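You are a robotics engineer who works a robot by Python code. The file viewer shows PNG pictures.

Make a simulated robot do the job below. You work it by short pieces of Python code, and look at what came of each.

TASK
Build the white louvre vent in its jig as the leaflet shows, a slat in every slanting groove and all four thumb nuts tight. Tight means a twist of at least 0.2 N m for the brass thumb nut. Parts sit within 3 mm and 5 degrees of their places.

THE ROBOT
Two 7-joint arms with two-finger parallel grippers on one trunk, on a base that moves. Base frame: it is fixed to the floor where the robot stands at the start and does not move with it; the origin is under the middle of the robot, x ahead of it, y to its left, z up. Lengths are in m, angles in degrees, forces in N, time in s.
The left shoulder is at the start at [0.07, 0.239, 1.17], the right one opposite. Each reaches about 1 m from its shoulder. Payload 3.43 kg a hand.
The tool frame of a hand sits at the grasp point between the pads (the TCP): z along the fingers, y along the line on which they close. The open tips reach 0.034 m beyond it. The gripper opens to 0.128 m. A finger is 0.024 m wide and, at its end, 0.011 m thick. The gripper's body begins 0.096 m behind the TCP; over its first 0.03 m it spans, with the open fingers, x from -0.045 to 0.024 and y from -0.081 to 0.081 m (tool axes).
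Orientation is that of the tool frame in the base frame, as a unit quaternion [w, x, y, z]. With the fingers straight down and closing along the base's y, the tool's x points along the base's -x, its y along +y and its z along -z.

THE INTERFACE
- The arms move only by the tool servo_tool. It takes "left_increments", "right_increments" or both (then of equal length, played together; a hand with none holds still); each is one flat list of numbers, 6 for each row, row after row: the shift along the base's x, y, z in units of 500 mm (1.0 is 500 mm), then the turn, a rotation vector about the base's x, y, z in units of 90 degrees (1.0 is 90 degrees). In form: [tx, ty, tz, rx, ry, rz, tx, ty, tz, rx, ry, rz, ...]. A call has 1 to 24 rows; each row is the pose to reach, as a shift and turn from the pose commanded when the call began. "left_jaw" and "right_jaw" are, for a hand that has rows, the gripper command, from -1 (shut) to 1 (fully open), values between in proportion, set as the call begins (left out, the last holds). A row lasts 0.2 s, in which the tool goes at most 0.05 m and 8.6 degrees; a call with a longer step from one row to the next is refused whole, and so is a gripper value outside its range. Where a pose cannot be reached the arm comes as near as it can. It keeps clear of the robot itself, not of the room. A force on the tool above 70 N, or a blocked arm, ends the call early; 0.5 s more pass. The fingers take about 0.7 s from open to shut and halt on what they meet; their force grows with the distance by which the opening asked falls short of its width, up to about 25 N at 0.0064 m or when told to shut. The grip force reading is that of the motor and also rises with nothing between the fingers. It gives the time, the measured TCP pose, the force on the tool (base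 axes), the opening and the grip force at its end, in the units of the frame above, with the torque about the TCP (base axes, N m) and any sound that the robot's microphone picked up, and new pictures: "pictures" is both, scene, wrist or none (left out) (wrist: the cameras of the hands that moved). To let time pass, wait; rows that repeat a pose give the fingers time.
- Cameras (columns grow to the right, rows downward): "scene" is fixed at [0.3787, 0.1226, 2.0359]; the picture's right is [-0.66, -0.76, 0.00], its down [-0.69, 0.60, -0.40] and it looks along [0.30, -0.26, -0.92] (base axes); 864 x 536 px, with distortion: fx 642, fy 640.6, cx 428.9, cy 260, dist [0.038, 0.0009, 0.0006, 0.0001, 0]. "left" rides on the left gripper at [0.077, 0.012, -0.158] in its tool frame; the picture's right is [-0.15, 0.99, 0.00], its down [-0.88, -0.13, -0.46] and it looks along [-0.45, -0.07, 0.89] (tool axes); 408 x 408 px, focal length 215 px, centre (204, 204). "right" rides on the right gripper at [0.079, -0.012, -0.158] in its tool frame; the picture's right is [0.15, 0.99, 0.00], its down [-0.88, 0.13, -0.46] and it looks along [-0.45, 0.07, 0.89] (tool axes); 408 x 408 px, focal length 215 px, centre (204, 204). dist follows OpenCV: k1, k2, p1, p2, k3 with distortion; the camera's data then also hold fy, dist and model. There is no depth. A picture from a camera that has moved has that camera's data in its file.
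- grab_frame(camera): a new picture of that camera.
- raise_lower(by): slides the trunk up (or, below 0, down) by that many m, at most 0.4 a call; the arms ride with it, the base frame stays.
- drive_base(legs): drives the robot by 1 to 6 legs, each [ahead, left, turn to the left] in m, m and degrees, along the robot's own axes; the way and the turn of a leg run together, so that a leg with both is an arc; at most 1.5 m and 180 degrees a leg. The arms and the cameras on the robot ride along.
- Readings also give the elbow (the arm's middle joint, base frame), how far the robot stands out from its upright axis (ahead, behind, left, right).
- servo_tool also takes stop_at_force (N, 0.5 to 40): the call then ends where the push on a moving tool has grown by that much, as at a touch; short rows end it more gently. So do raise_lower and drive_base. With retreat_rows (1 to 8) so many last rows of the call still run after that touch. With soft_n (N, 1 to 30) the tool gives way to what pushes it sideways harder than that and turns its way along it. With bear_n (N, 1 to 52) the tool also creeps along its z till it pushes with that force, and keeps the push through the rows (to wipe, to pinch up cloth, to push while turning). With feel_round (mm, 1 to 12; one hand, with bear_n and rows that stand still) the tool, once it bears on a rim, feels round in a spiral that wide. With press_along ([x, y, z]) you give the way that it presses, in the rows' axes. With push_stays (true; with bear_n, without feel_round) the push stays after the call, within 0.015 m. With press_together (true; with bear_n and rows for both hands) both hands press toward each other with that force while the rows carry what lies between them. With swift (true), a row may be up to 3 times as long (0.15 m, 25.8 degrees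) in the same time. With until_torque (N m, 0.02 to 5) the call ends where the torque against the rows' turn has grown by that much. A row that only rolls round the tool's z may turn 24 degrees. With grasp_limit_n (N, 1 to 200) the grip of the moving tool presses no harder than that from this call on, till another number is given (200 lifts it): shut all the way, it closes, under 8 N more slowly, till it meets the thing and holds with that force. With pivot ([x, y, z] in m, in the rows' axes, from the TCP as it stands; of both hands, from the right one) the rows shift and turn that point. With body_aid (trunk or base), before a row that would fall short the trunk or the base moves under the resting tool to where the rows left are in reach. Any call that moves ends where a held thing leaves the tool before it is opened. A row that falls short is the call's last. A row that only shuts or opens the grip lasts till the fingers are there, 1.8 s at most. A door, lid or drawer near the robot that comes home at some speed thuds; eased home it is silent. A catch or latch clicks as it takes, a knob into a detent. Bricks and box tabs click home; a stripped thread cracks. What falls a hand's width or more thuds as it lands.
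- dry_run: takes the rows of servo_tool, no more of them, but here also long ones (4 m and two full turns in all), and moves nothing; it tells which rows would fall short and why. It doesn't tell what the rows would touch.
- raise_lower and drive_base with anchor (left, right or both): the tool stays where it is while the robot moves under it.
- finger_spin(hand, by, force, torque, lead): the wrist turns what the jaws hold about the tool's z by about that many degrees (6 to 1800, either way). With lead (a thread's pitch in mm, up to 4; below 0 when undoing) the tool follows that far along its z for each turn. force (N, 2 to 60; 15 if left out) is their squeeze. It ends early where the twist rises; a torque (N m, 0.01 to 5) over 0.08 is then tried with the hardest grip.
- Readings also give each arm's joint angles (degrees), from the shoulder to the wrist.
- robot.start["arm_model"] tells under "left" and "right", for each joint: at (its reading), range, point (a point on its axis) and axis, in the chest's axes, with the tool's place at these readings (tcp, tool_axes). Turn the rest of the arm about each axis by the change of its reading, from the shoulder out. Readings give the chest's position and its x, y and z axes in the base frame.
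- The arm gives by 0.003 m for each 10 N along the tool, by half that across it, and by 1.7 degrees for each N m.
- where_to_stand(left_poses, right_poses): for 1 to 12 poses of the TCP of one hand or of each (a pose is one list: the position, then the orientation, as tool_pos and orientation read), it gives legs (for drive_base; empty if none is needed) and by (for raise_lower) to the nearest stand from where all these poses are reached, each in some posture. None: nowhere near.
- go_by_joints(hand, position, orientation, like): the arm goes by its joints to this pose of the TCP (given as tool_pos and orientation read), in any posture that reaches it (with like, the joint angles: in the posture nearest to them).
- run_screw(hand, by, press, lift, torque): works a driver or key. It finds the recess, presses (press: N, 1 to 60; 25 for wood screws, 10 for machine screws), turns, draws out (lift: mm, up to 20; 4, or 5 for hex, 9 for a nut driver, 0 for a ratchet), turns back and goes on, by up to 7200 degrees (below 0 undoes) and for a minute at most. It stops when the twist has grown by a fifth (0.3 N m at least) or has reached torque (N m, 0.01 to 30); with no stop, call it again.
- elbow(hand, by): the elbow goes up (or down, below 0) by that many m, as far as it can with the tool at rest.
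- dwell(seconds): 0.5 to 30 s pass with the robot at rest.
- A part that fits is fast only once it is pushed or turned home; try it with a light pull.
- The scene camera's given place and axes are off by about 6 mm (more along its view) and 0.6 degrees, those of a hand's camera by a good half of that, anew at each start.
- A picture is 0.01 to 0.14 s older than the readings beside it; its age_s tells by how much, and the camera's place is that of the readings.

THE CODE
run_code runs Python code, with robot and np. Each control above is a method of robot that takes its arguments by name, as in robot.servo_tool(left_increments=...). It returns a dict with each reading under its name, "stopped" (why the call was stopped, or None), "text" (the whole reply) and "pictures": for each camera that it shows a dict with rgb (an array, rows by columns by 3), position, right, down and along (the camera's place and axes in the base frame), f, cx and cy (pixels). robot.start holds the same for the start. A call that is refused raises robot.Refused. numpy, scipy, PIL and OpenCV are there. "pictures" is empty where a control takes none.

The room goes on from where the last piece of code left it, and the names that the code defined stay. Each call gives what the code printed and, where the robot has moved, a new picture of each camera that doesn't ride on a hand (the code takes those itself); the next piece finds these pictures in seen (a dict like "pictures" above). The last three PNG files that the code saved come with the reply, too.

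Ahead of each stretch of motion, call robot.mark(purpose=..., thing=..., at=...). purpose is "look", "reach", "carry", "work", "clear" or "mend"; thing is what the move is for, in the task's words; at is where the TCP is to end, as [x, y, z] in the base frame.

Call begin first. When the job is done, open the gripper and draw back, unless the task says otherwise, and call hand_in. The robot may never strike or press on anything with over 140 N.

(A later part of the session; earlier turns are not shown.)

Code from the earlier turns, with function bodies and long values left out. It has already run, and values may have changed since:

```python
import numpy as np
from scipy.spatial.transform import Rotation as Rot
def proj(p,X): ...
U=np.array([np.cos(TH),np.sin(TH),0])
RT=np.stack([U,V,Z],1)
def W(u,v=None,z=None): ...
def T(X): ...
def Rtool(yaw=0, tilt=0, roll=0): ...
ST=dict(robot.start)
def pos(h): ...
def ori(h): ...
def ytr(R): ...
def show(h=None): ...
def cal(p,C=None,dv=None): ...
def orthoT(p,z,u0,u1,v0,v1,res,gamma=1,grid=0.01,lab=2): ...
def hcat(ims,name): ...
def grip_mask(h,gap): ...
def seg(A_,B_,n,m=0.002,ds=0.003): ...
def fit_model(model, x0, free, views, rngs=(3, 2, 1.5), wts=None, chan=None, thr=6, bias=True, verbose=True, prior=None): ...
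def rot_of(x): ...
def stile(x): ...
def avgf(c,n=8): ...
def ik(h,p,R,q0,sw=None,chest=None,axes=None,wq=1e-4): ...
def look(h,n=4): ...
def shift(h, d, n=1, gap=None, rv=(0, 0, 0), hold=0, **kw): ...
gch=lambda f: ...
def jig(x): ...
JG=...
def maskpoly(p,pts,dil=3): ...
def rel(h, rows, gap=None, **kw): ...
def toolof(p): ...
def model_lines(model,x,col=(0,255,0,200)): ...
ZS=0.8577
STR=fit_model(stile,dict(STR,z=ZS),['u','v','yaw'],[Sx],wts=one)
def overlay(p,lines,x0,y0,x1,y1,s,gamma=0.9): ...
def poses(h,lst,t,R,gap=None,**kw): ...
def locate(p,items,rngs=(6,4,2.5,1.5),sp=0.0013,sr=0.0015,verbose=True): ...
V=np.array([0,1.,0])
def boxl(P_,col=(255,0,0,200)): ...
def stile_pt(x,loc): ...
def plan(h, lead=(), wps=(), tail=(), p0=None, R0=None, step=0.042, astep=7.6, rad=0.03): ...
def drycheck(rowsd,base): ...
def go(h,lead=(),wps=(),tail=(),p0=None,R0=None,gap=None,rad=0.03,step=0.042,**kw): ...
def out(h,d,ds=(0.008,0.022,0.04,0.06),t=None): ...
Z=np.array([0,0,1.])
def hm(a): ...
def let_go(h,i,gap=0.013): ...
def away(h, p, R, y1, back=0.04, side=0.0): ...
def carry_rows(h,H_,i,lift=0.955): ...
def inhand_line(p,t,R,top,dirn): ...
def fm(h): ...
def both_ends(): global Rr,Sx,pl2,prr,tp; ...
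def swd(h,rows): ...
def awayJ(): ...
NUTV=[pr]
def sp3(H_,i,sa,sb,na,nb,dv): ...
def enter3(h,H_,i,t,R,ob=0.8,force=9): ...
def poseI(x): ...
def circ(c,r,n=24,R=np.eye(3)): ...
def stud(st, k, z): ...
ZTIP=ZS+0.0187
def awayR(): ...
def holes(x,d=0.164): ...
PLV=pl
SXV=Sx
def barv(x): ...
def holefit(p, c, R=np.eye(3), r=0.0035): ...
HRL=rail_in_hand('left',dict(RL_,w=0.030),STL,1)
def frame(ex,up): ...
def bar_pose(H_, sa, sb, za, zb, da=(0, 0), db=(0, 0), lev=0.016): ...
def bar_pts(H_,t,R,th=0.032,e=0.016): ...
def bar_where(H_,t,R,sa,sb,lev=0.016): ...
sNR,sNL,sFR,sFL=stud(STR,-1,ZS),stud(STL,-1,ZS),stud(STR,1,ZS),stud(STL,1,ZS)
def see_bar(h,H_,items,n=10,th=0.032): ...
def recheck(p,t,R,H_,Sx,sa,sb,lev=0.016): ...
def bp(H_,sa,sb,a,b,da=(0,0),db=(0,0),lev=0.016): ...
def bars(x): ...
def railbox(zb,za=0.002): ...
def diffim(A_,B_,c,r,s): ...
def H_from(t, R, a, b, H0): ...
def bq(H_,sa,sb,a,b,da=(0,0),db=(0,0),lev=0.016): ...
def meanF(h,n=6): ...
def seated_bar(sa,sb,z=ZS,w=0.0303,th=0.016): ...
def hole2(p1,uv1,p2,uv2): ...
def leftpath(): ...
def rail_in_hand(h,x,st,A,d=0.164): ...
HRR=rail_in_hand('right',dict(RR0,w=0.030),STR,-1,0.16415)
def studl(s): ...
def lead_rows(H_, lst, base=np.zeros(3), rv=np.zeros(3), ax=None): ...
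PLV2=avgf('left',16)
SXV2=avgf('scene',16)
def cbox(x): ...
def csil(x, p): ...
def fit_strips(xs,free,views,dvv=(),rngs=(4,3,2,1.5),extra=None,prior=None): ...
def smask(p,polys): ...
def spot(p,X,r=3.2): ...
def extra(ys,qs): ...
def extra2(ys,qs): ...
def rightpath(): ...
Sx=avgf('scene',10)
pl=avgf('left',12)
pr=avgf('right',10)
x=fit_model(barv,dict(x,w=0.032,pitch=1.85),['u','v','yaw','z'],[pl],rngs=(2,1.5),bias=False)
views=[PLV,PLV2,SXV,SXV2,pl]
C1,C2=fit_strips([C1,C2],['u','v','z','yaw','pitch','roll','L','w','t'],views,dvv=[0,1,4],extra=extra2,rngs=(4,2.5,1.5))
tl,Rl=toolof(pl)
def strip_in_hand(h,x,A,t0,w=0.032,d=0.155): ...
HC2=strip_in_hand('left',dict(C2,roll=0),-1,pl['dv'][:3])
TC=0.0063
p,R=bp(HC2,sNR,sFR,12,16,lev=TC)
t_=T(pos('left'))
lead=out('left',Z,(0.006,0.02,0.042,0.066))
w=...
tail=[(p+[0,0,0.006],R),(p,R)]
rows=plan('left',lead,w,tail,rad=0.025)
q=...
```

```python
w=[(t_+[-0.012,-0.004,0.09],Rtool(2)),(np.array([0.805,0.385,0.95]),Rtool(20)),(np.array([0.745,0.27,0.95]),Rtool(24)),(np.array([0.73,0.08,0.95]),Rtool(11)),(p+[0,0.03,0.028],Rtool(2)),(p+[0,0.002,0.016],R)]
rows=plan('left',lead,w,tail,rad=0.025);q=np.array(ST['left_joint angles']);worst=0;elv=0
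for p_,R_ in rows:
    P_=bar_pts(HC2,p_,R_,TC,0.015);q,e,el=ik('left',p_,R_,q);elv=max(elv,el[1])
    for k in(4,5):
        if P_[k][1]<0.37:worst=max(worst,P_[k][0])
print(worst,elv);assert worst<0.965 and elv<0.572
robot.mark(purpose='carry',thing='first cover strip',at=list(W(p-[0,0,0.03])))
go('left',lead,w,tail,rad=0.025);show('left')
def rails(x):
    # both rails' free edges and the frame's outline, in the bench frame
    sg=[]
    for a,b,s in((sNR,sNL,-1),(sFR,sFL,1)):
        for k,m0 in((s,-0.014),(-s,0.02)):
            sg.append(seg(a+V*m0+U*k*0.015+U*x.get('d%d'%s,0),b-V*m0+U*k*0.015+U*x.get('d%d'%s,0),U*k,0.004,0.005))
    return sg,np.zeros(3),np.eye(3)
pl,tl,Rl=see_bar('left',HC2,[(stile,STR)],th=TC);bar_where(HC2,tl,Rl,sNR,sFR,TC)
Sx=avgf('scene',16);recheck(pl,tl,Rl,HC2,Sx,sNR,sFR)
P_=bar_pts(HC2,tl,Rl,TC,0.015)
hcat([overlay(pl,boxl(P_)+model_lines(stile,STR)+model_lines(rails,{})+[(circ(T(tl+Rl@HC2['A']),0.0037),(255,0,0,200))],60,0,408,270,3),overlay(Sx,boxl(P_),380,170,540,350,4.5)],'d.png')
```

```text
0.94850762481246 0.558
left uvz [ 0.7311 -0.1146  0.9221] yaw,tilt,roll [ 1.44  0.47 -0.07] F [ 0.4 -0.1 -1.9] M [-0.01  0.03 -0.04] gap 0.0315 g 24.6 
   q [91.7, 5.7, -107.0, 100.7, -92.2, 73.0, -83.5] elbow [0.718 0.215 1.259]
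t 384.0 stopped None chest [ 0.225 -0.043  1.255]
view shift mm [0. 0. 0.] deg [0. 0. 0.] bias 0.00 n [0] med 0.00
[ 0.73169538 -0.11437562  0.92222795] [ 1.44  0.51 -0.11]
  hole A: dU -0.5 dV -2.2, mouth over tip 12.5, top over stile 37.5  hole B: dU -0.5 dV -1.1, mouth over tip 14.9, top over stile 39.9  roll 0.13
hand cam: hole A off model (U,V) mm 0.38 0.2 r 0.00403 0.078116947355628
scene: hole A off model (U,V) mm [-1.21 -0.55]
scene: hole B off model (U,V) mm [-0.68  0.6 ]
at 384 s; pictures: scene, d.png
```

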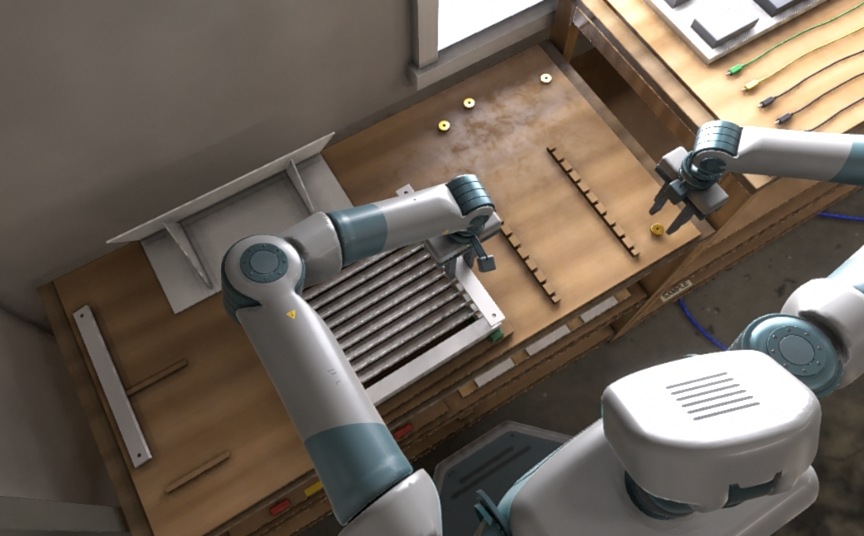

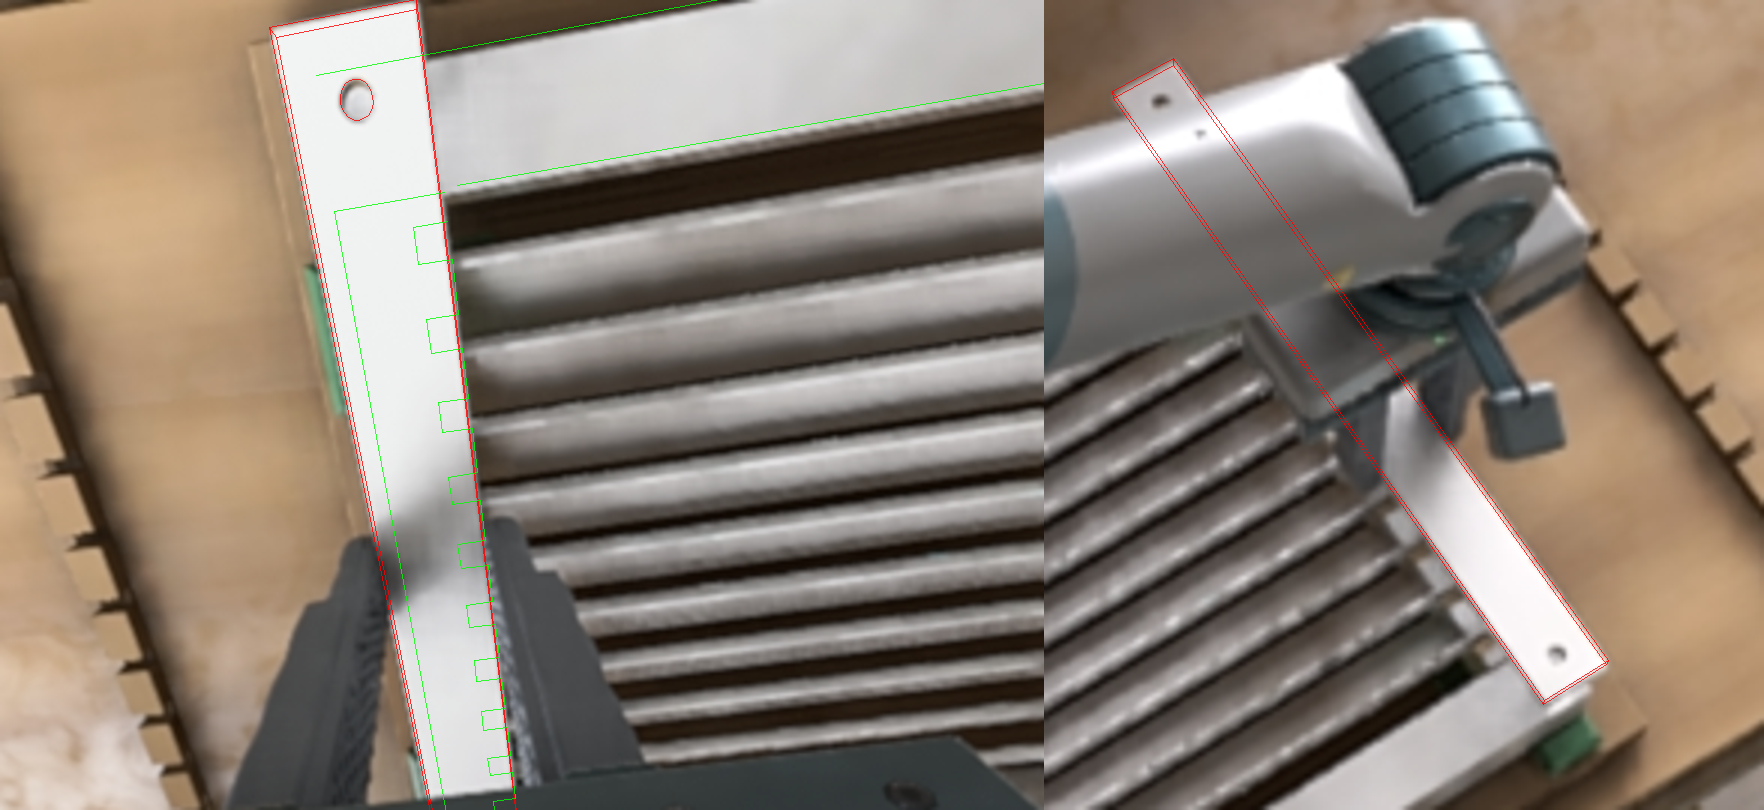

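```python
print(JG)
P_=bar_pts(HC2,tl,Rl,TC,0.015)
hcat([overlay(pl,model_lines(jig,JG),100,0,260,250,3.6),overlay(HRR['pic'],model_lines(jig,JG)+model_lines(stile,STR),240,0,408,260,3.4),overlay(Sx,boxl(P_),470,285,515,345,14)],'c.png')
```

```text
{'u': np.float64(0.766353117942459), 'v': np.float64(0.052901308779513795), 'z': np.float64(0.827004187073777), 'yaw': np.float64(1.2804117739162855), 'du': np.float64(0.10498255895137185), 'dv': np.float64(0.1400726317182792), 'bl': np.float64(0.049364685187365906), 'bw': np.float64(0.015030168253792503)}
at 384 s; pictures: c.png
```

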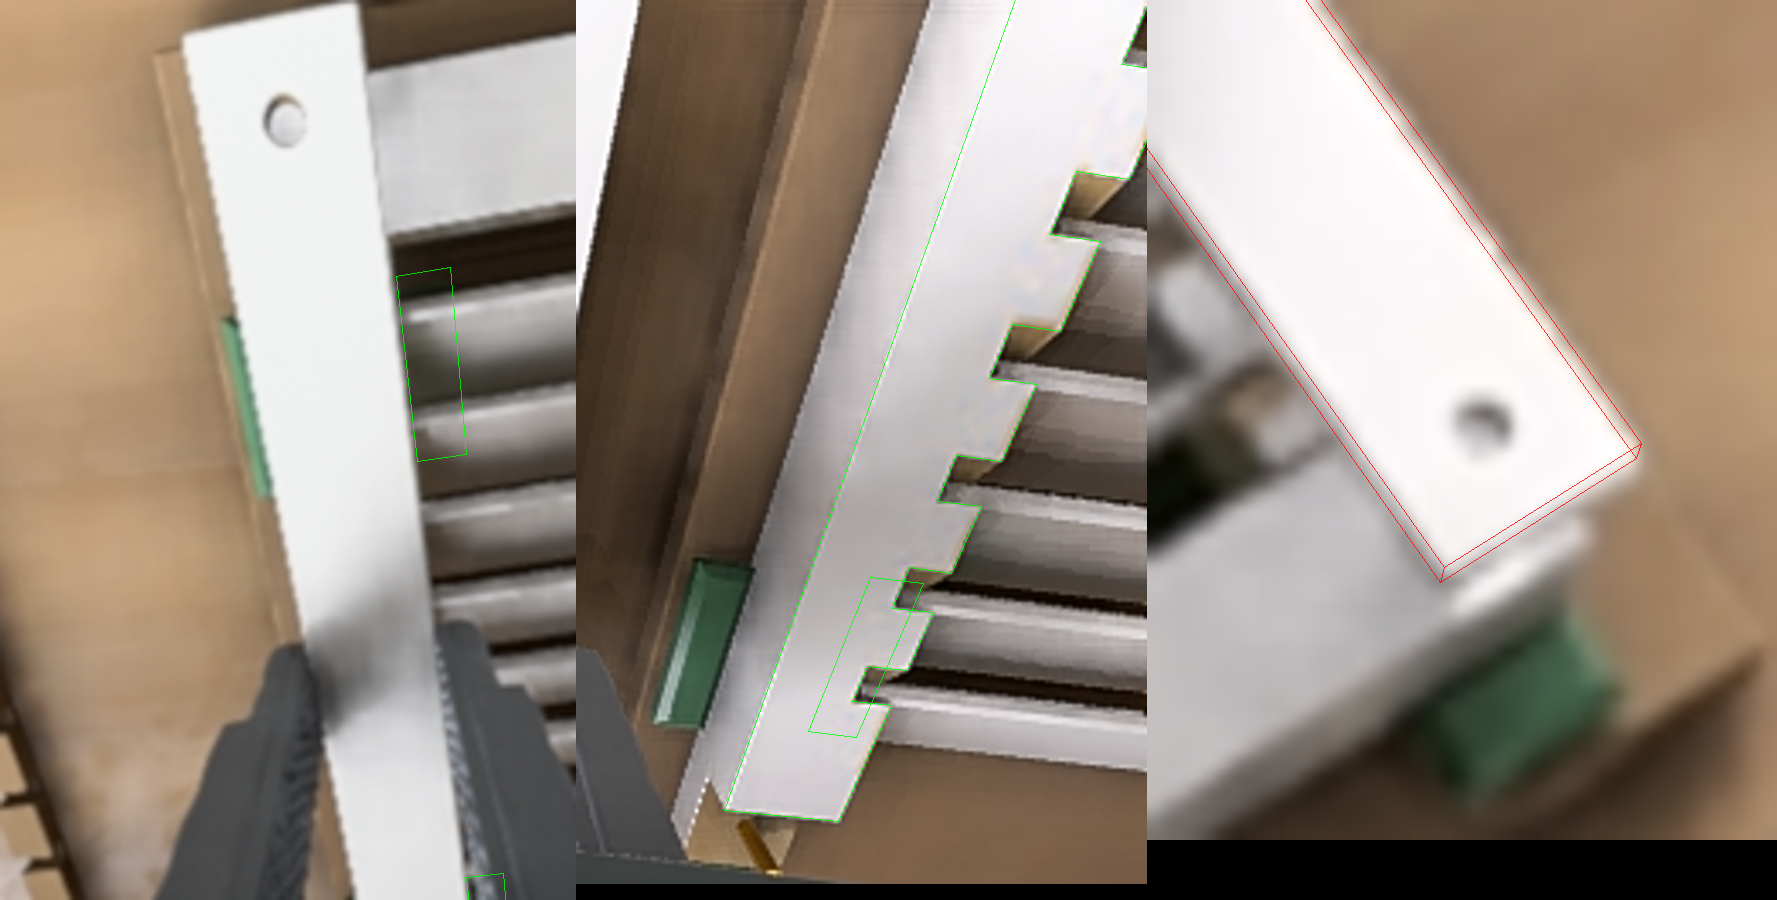

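```python
def oblk(x):
    sg=[]
    for a in(1,-1):
        for b in x['bs']:
            c=np.array([a*x['du'],b*x['do'],0]);l=x['bl']/2
            sg.append(seg(c+[-l,0,0],c+[l,0,0],(0,b,0),0.004,0.003))
    return sg,np.array([x['u'],x['v'],x['z']]),rot_of(x)
OB=dict(JG,do=0.1955,bs=(-1,))
pR_=dict(HRR['pic']);pR_['mask']=grip_mask('right',0.03)
x=fit_model(oblk,OB,['do'],[pR_],chan=gch,bias=False,rngs=(4,2,1.5));OBR=x
pL_=dict(HRL['pic']);OBL=fit_model(oblk,dict(OB,bs=(1,)),['do'],[pL_],chan=gch,bias=False,rngs=(4,2,1.5))
# rails' places across the studs, from the scene picture with both arms clear
SXC=avgf('scene',4)
def scene_strip(H_,t,R,Sx,polys,th=TC):
    F=RT.T@R@frame(H_['B']-H_['A'],H_['up']);c=T(t+R@(H_['A']+H_['B'])/2);y,pi,ro=Rot.from_matrix(F).as_euler('ZYX',degrees=True)
    x=dict(u=c[0],v=c[1],z=c[2],yaw=y,pitch=pi,roll=ro,L=0.340,w=0.032,t=th);smask(Sx,polys)
    def m(x): return csil(x,Sx),np.array([x['u'],x['v'],x['z']]),rot_of(x)
    x2=fit_model(m,x,['u','v','yaw'],[Sx],rngs=(2,1.5),thr=12)
    for nm,k in(('A',-1),('B',1)):d=stile_pt(x2,(k*0.155,0,0))-stile_pt(x,(k*0.155,0,0));print('scene outline:',nm,'off model (U,V)',(d@U*1e3).round(2),(d@V*1e3).round(2))
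    return x2
pl['mask']=grip_mask('left',0.0315)|maskpoly(pl,bar_pts(HC2,*toolof(dict(pl,dv=None)),TC,0.015),2)
def rails1(x):
    sg,o,R=rails(x);return [sg[0],sg[2]],o,R
tl,Rl=locate(pl,[(rails1,{}),(oblk,OBR,gch)]);print(T(tl),ytr(Rl));bar_where(HC2,tl,Rl,sNR,sFR,TC)
x2=scene_strip(HC2,tl,Rl,Sx,[[(380,203),(470,170),(505,215),(500,275),(478,280),(450,290),(380,290)],[(440,270),(465,280),(492,328),(505,322),(510,335),(480,345)]])
hcat([overlay(pl,model_lines(rails1,{})+model_lines(oblk,OBR),100,0,300,250,3.4),overlay(Sx,boxl(cbox(x2)),470,285,515,345,12),overlay(Sx,boxl(cbox(x2)),388,175,428,215,12)],'d.png')
```

```text
{'do': 0.1968} bias [0.] n [11] med 0.07
{'do': 0.1954} bias [0.] n [14] med 0.05
view shift mm [-1.2  1.4  0.1] deg [ 0.02  0.01 -0.03] bias -0.01 n [14, 18] med 0.04
[ 0.73048486 -0.11296518  0.92226986] [ 1.42  0.5  -0.09]
  hole A: dU -1.7 dV -0.7, mouth over tip 12.5, top over stile 37.5  hole B: dU -1.7 dV 0.2, mouth over tip 14.9, top over stile 39.9  roll 0.11
{'u': 0.7703, 'v': -0.1138, 'yaw': 1.49} bias [-0.4] n [41] med 0.08
scene outline: A off model (U,V) 0.61 -1.69
scene outline: B off model (U,V) 0.61 -1.8
at 384 s; pictures: d.png
```

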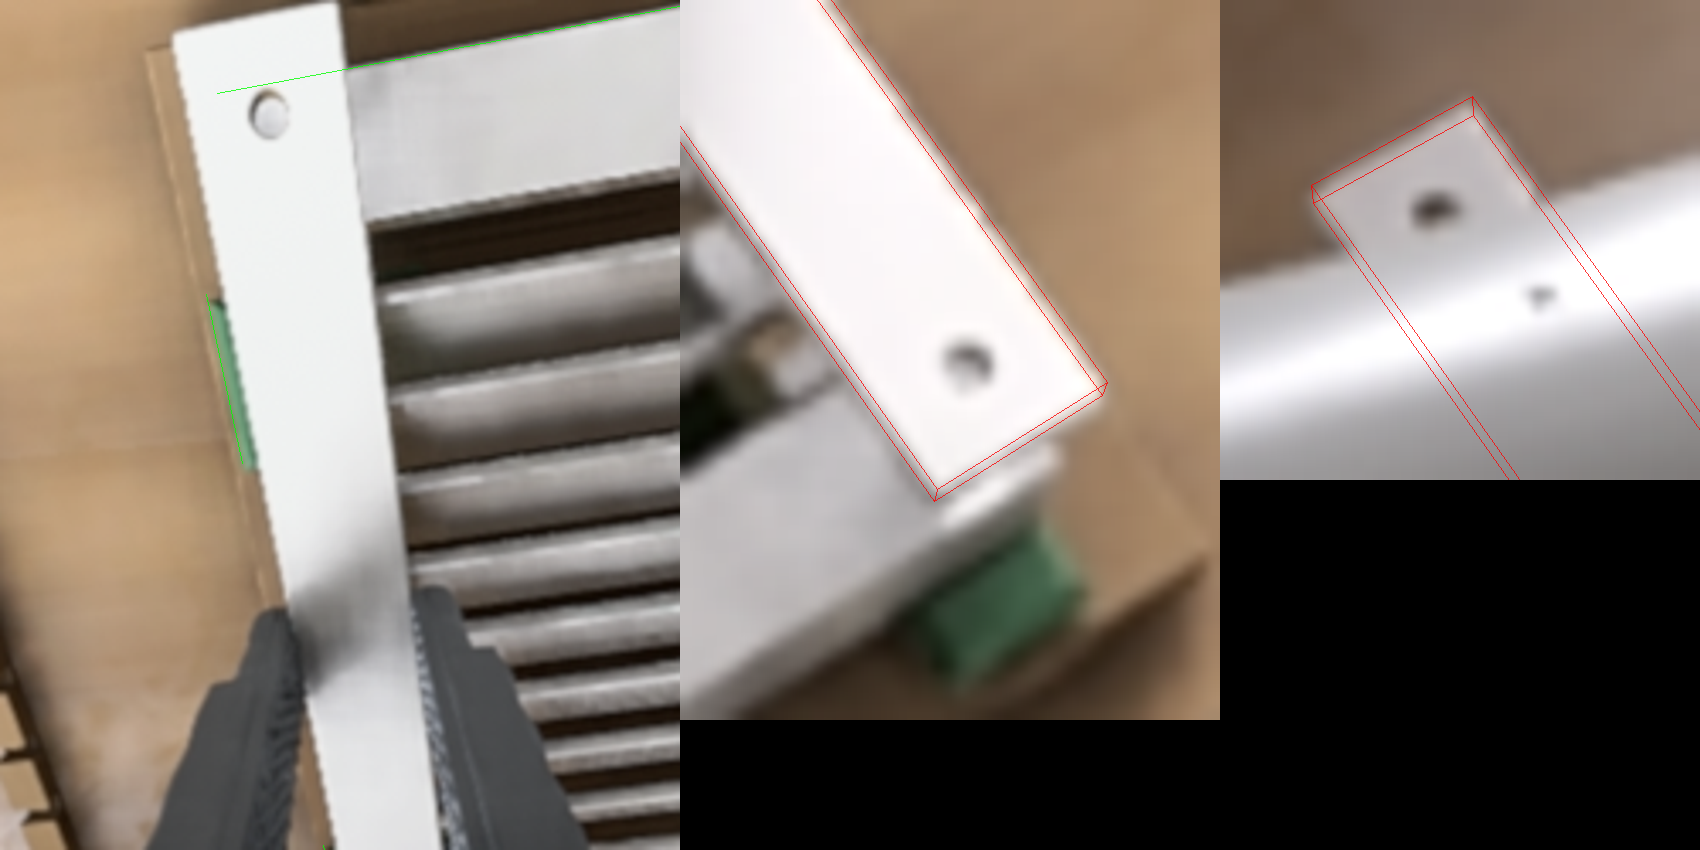

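```python
tl2=tl+W(-0.0012*V+0.0001*U)
robot.mark(purpose='work',thing='first cover strip onto its studs',at=list(W(bq(HC2,sNR,sFR,6.3,6.3,lev=TC)[0])))
poses('left',[bp(HC2,sNR,sFR,a,b,lev=TC) for a,b in((9,12.5),(5.5,9),(3,6.5))],tl2,Rl,stop_at_force=3);show('left')
OBR['do']=0.1979
def see_cov(h,H_,items):
    p,t,R=look(h,12);p['mask']=p['mask']|maskpoly(p,bar_pts(H_,t,R,TC,0.015),3);t,R=locate(p,items);print(T(t),ytr(R));return p,t,R
pl,tl,Rl=see_cov('left',HC2,[(rails1,{}),(oblk,OBR,gch)]);bar_where(HC2,tl,Rl,sNR,sFR,TC);Sx=avgf('scene',16)
PM=[[(380,205),(470,170),(505,215),(500,278),(478,283),(450,293),(380,293)],[(440,270),(465,280),(492,330),(505,324),(510,335),(480,345)]]
x2=scene_strip(HC2,tl,Rl,Sx,PM)
cA=proj(cal(pl),tl+Rl@HC2['A'])[0].round().astype(int);tip=lambda s:[(circ([s[0],s[1],ZTIP],0.002),(255,0,255,200))]
hcat([overlay(pl,tip(sNR)+[(circ(T(tl+Rl@HC2['A']),0.0037),(255,0,0,200))],cA[0]-14,cA[1]-14,cA[0]+14,cA[1]+14,22),overlay(pl,[],cA[0]-14,cA[1]-14,cA[0]+14,cA[1]+14,22),overlay(Sx,boxl(cbox(x2)),388,175,428,215,14)],'c.png')
```

```text
left uvz [ 0.7334 -0.1117  0.913 ] yaw,tilt,roll [1.44 1.03 0.1 ] F [ 0.3 -0.5 -0.1] M [0.01 0.05 0.02] gap 0.0315 g 25.0 
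   q [91.1, 5.6, -107.7, 100.5, -93.5, 72.6, -83.3] elbow [0.718 0.218 1.255]
t 385.2 stopped None chest [ 0.226 -0.042  1.255]
view shift mm [-0.4 -0.1  0.1] deg [-0.   -0.   -0.05] bias -0.02 n [6, 18] med 0.05
[ 0.73328523 -0.11230644  0.91531918] [1.34 1.17 0.11]
  hole A: dU 1.5 dV 0.2, mouth over tip 4.2, top over stile 29.2  hole B: dU 1.4 dV 0.7, mouth over tip 10.2, top over stile 35.2  roll -0.08
{'u': 0.7722, 'v': -0.1118, 'yaw': 1.53} bias [-0.52] n [41] med 0.08
scene outline: A off model (U,V) -0.52 -0.65
scene outline: B off model (U,V) -0.52 -0.12
at 385 s; pictures: scene, c.png
```

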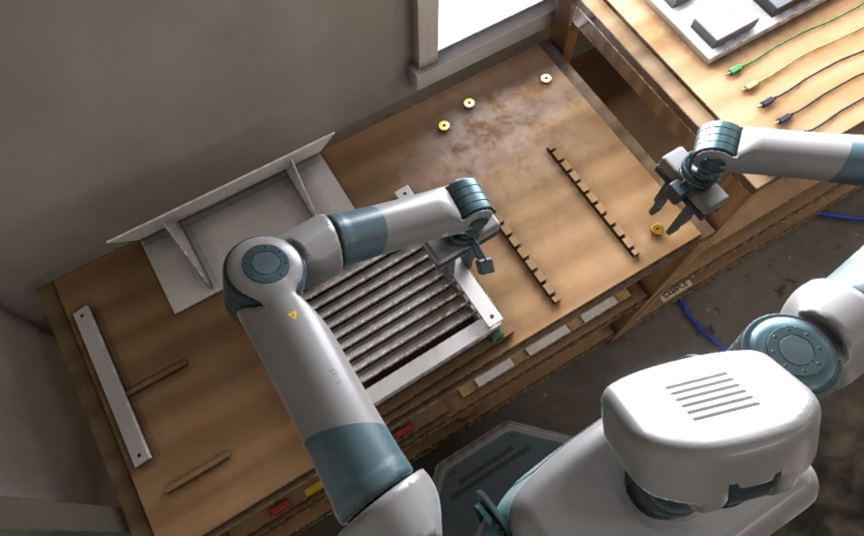

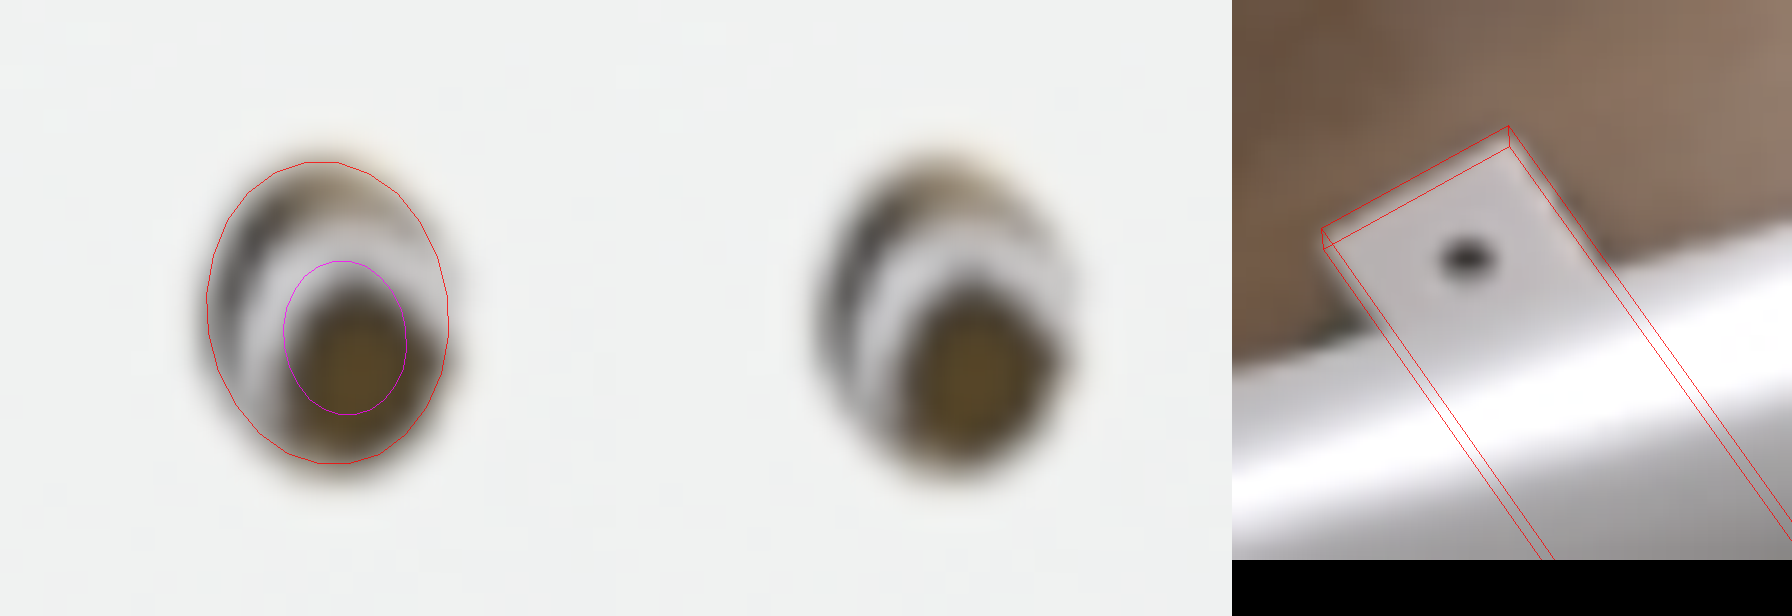

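```python
HAND='left'
rows=lead_rows(HC2,[(1.5,1.5),(3.5,3.5),(5.5,5.5),(7.5,8),(9,10.5),(10.5,13),(12,16),(13,18),(13,18),(13,18)],base=-0.0003*U+0.00015*V,rv=np.array([0,0,-0.19]))
rel('left',rows,stop_at_force=3);show('left');print(T(ST['left_mean force']))
pl,tl,Rl=see_cov('left',HC2,[(rails1,{}),(oblk,OBR,gch)]);bar_where(HC2,tl,Rl,sNR,sFR,TC);Sx=avgf('scene',16)
P_=bar_pts(HC2,tl,Rl,TC,0.015)
hcat([overlay(pl,tip(sNR)+boxl(P_),110,0,240,200,4),overlay(Sx,boxl(P_),388,175,428,215,14),overlay(Sx,[],388,175,428,215,14)],'d.png')
```

```text
left uvz [ 0.7331 -0.1125  0.8982] yaw,tilt,roll [ 1.1  -0.02  0.23] F [ 0.3  0.2 -0.2] M [-0.01  0.02 -0.01] gap 0.0315 g 24.7 
   q [89.5, 5.3, -108.4, 99.0, -93.8, 72.0, -84.7] elbow [0.72  0.211 1.241]
t 387.9 stopped None chest [ 0.226 -0.042  1.255]
[ 0.83043279 -0.05080726 -0.3       ]
view shift mm [-0.   0.5 -0.1] deg [ 0.01 -0.   -0.01] bias 0.00 n [0, 14] med 0.02
[ 0.73418644 -0.11320502  0.89702525] [1.02 0.26 0.21]
  hole A: dU 1.8 dV 0.0, mouth over tip -12.2, top over stile 12.8  hole B: dU 1.8 dV -1.3, mouth over tip -11.2, top over stile 13.8  roll -0.20
at 388 s; pictures: scene, d.png
```

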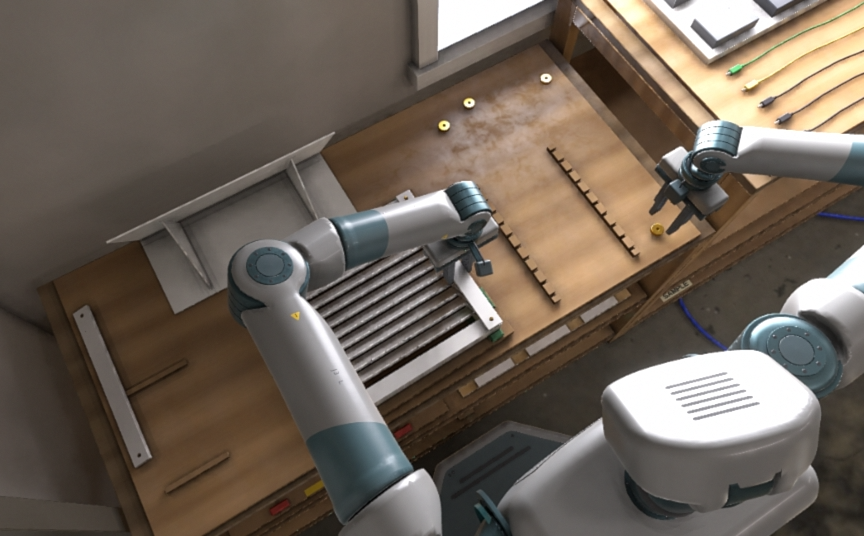

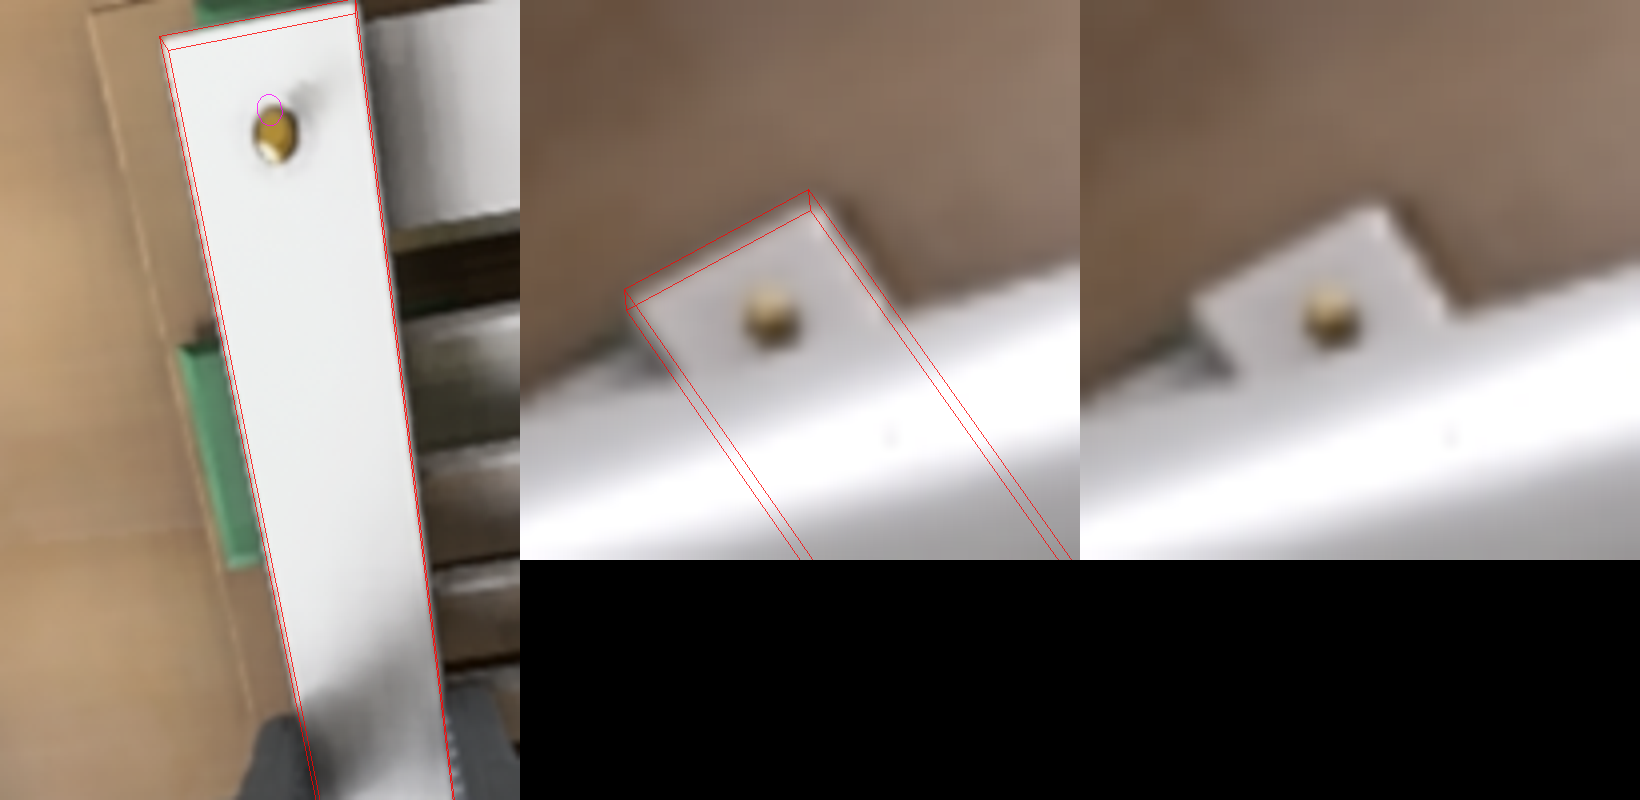

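```python
rel('left',[((0,0,-k/1e3),(0,0,0)) for k in(2.5,5,6.5,8,9.5)],stop_at_force=4);show('left')
pl,tl,Rl=see_cov('left',HC2,[(rails1,{}),(oblk,OBR,gch)]);bar_where(HC2,tl,Rl,sNR,sFR,TC);Sx=avgf('scene',12)
P_=seated_bar(sNR,sFR,ZS+TC,0.032,TC)
hcat([overlay(pl,tip(sNR),110,0,260,220,4),overlay(Sx,boxl(P_),470,290,515,345,14)],'c.png')
print(robot.start['stands out'] if 'stands out' in robot.start else None)
```

```text
>> ["stopped in row 4 (left hand): the force on the tool changed by as much as was asked; the commanded pose now lies on the row's line, as far along as the tool got"]
left uvz [ 0.7333 -0.1117  0.8942] yaw,tilt,roll [ 1.1  -0.14  0.22] F [-0.4  0.1  1. ] M [-0.01  0.03  0.02] gap 0.0315 g 25.1 
   q [89.3, 5.3, -108.4, 98.9, -93.9, 72.0, -84.8] elbow [0.719 0.21  1.238]
t 389.2 stopped stopped in row 4 (left hand): the force on the tool changed by as much as was asked; the commanded pose now lies on the row's line, as far along as the tool got chest [ 0.226 -0.042  1.255]
view shift mm [ 0.  -0.2  0. ] deg [-0. -0. -0.] bias -0.00 n [0, 14] med 0.03
[ 0.73437058 -0.11273162  0.89493662] [0.98 0.1  0.22]
  hole A: dU 1.9 dV 0.6, mouth over tip -14.0, top over stile 11.0  hole B: dU 1.9 dV -0.9, mouth over tip -13.8, top over stile 11.2  roll -0.21
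[0.606, 0.299, 0.318, 0.692]
at 389 s; pictures: scene, c.png
```

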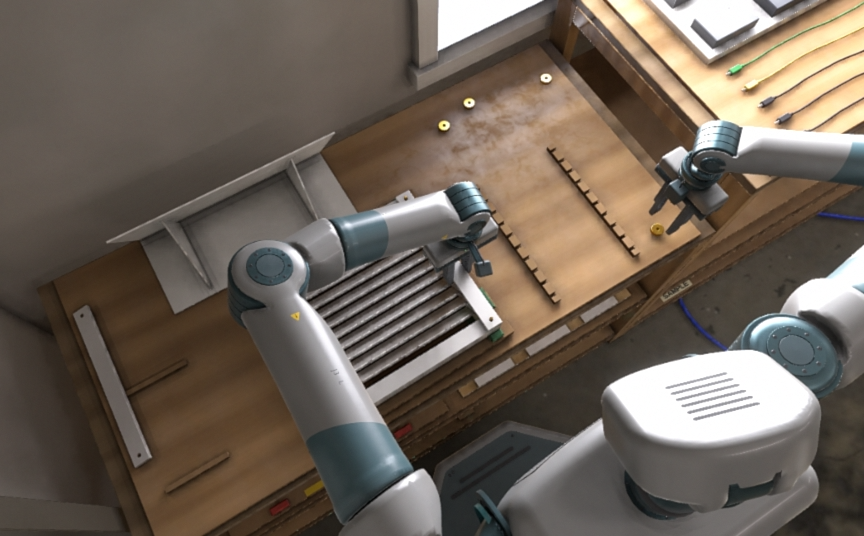

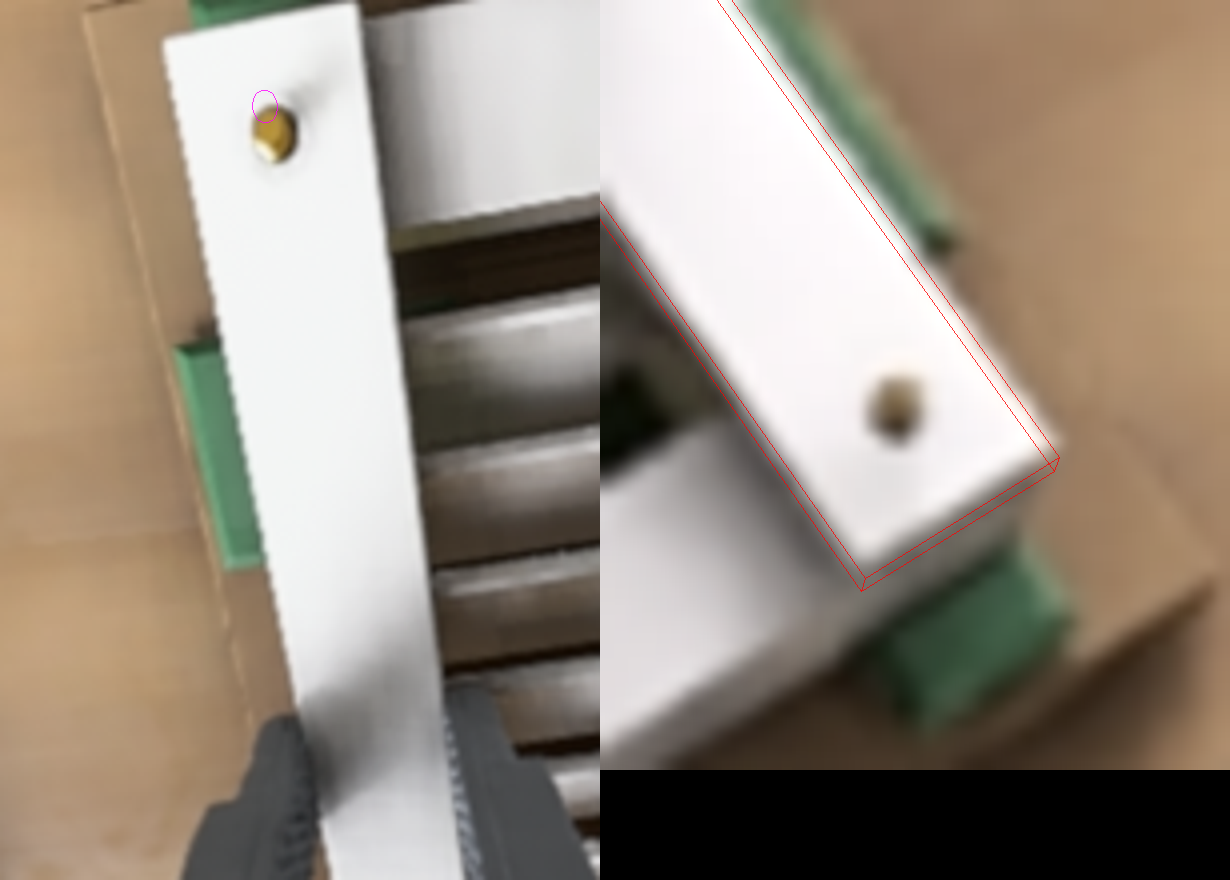

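```python
pC1=np.array([1.0539-0.122,0.5572,0.897]);RC1=Rtool(179.9)
def leftpath():
    lead=out('left',Z,(0.004,0.012,0.024,0.04))
    return lead,[(lead[-1][0]+[0.002,0.012,0.016],Rtool(4)),(np.array([0.77,0.10,0.96]),Rtool(55)),(np.array([0.81,0.31,0.96]),Rtool(110)),(np.array([0.85,0.48,0.95]),Rtool(158)),(pC1+[-0.018,-0.006,0.028],Rtool(178)),(pC1,RC1)],()
rows=plan('left',*leftpath());q=np.array(ST['left_joint angles']);print(len(rows))
for p_,R_ in rows[3::2]+rows[-1:]+[(W(pC1-[0,0,0.052]),RC1)]:
    q,e,el=ik('left',p_,R_,q);cam=T(p_+R_@[0.1,0.012,-0.158]);print(T(p_).round(3),e,el,q,'cam',cam.round(3))
drycheck({'left':rows+[(W(pC1-[0,0,0.03]),RC1),(W(pC1-[0,0,0.054]),RC1)]},{'left':(pos('left'),ori('left'))})
```

```text
29
[ 0.733 -0.112  0.934] 0.0 [0.721 0.212 1.263] [  92.1    5.8 -106.2   99.6  -90.3   74.2  -85.5] cam [ 0.633 -0.102  1.092]
[ 0.743 -0.055  0.952] 0.0 [0.714 0.27  1.279] [  94.2   13.6 -106.2  105.   -89.7   74.4  -73.8] cam [ 0.644 -0.07   1.11 ]
[0.753 0.005 0.955] 0.0 [0.701 0.326 1.283] [  95.1   21.2 -107.1  108.5  -90.1   74.1  -62.8] cam [ 0.661 -0.036  1.113]
[0.763 0.061 0.958] 0.0 [0.682 0.376 1.287] [  95.9   28.4 -108.   110.5  -90.2   74.1  -53.6] cam [ 0.684 -0.001  1.116]
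[0.774 0.12  0.96 ] 0.0 [0.656 0.424 1.288] [  96.6   35.5 -108.9  111.   -90.2   74.2  -45.1] cam [0.714 0.039 1.118]
[0.785 0.178 0.96 ] 0.0 [0.628 0.464 1.287] [  97.1   42.  -109.8  110.   -90.    74.3  -37.5] cam [0.748 0.085 1.118]
[0.796 0.236 0.96 ] 0.0 [0.6   0.497 1.285] [  97.6   47.8 -110.5  107.7  -89.5   74.5  -30.5] cam [0.785 0.136 1.118]
[0.806 0.291 0.96 ] 0.0 [0.574 0.521 1.284] [  98.    52.5 -111.   104.1  -88.7   74.8  -24.4] cam [0.821 0.192 1.118]
[0.819 0.347 0.958] 0.0 [0.554 0.538 1.28 ] [  98.    56.1 -111.4   99.   -87.8   74.9  -18. ] cam [0.859 0.254 1.116]
[0.831 0.4   0.955] 0.0 [0.54  0.549 1.277] [  97.6   58.4 -111.7   92.5  -86.6   74.9  -11.7] cam [0.894 0.322 1.113]
[0.844 0.454 0.952] 0.0 [0.532 0.555 1.273] [  97.    59.7 -111.8   84.7  -84.9   74.8   -5.7] cam [0.925 0.395 1.11 ]
[0.873 0.505 0.941] 0.0 [0.548 0.544 1.264] [  94.5   57.2 -111.4   71.3  -81.9   74.3   -2.5] cam [0.966 0.468 1.099]
[0.921 0.553 0.914] 0.0 [0.597 0.5   1.234] [  87.8   48.5 -109.1   46.4  -76.5   74.3   -5.1] cam [1.02  0.538 1.072]
[0.932 0.557 0.897] 0.0 [0.614 0.481 1.218] [  85.1   45.  -108.3   38.8  -75.    74.    -8. ] cam [1.032 0.545 1.055]
[0.932 0.557 0.845] 0.0 [0.624 0.461 1.183] [  79.3   41.7 -107.1   31.6  -73.3   70.8  -11.8] cam [1.032 0.545 1.003]
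at 389 s; pictures: scene
```

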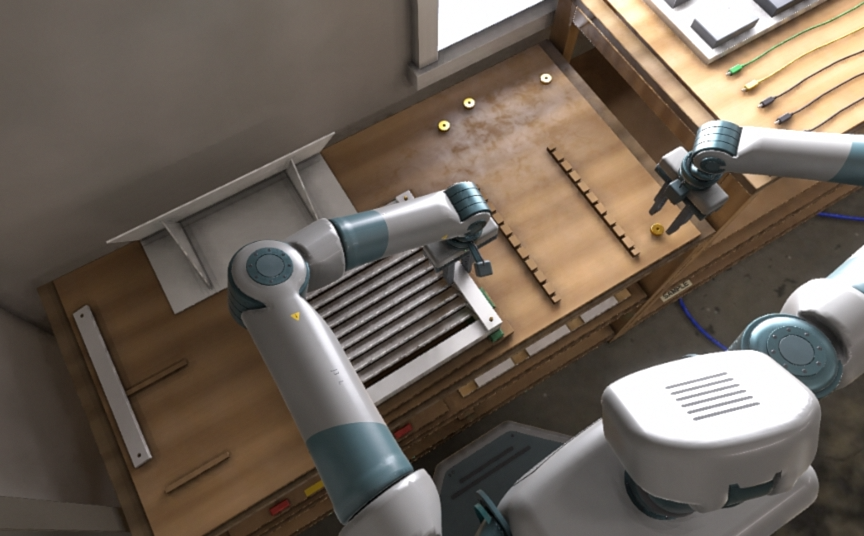

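```python
robot.mark(purpose='clear',thing='first cover strip',at=list(W(T(pos('left'))+[0,0,0.04])))
shift('left',(0,0,0.0007),gap=0.048)
pl=avgf('left',4);im1=overlay(pl,[],110,0,260,220,3.6)
lead,w,_=leftpath()
rows=plan('left',lead,w,());rows=[rows[k] for k in range(len(rows))]
robot.mark(purpose='reach',thing='second cover strip',at=list(W(pC1-[0,0,0.05])))
go('left',lead,w);show('left')
Sx=avgf('scene',12);pl=avgf('left',12)
hcat([im1,overlay(pl,boxl(cbox(C1)),0,0,408,300,2.6,0.8)],'d.png')
orthoT(Sx,ZS,0.56,0.98,-0.16,0.27,0.0005,0.9,0.1,1).save('b.png')
```

```text
left uvz [0.9297 0.5613 0.8955] yaw,tilt,roll [179.72  -0.03   0.34] F [-0.4  0.2 -0.5] M [0.01 0.   0.  ] gap 0.0481 g 0.0 
   q [84.8, 45.9, -107.2, 40.2, -76.4, 73.6, -7.4] elbow [0.607 0.489 1.219]
t 397.3 stopped None chest [ 0.226 -0.04   1.258]
at 397 s; pictures: scene, d.png, b.png
```

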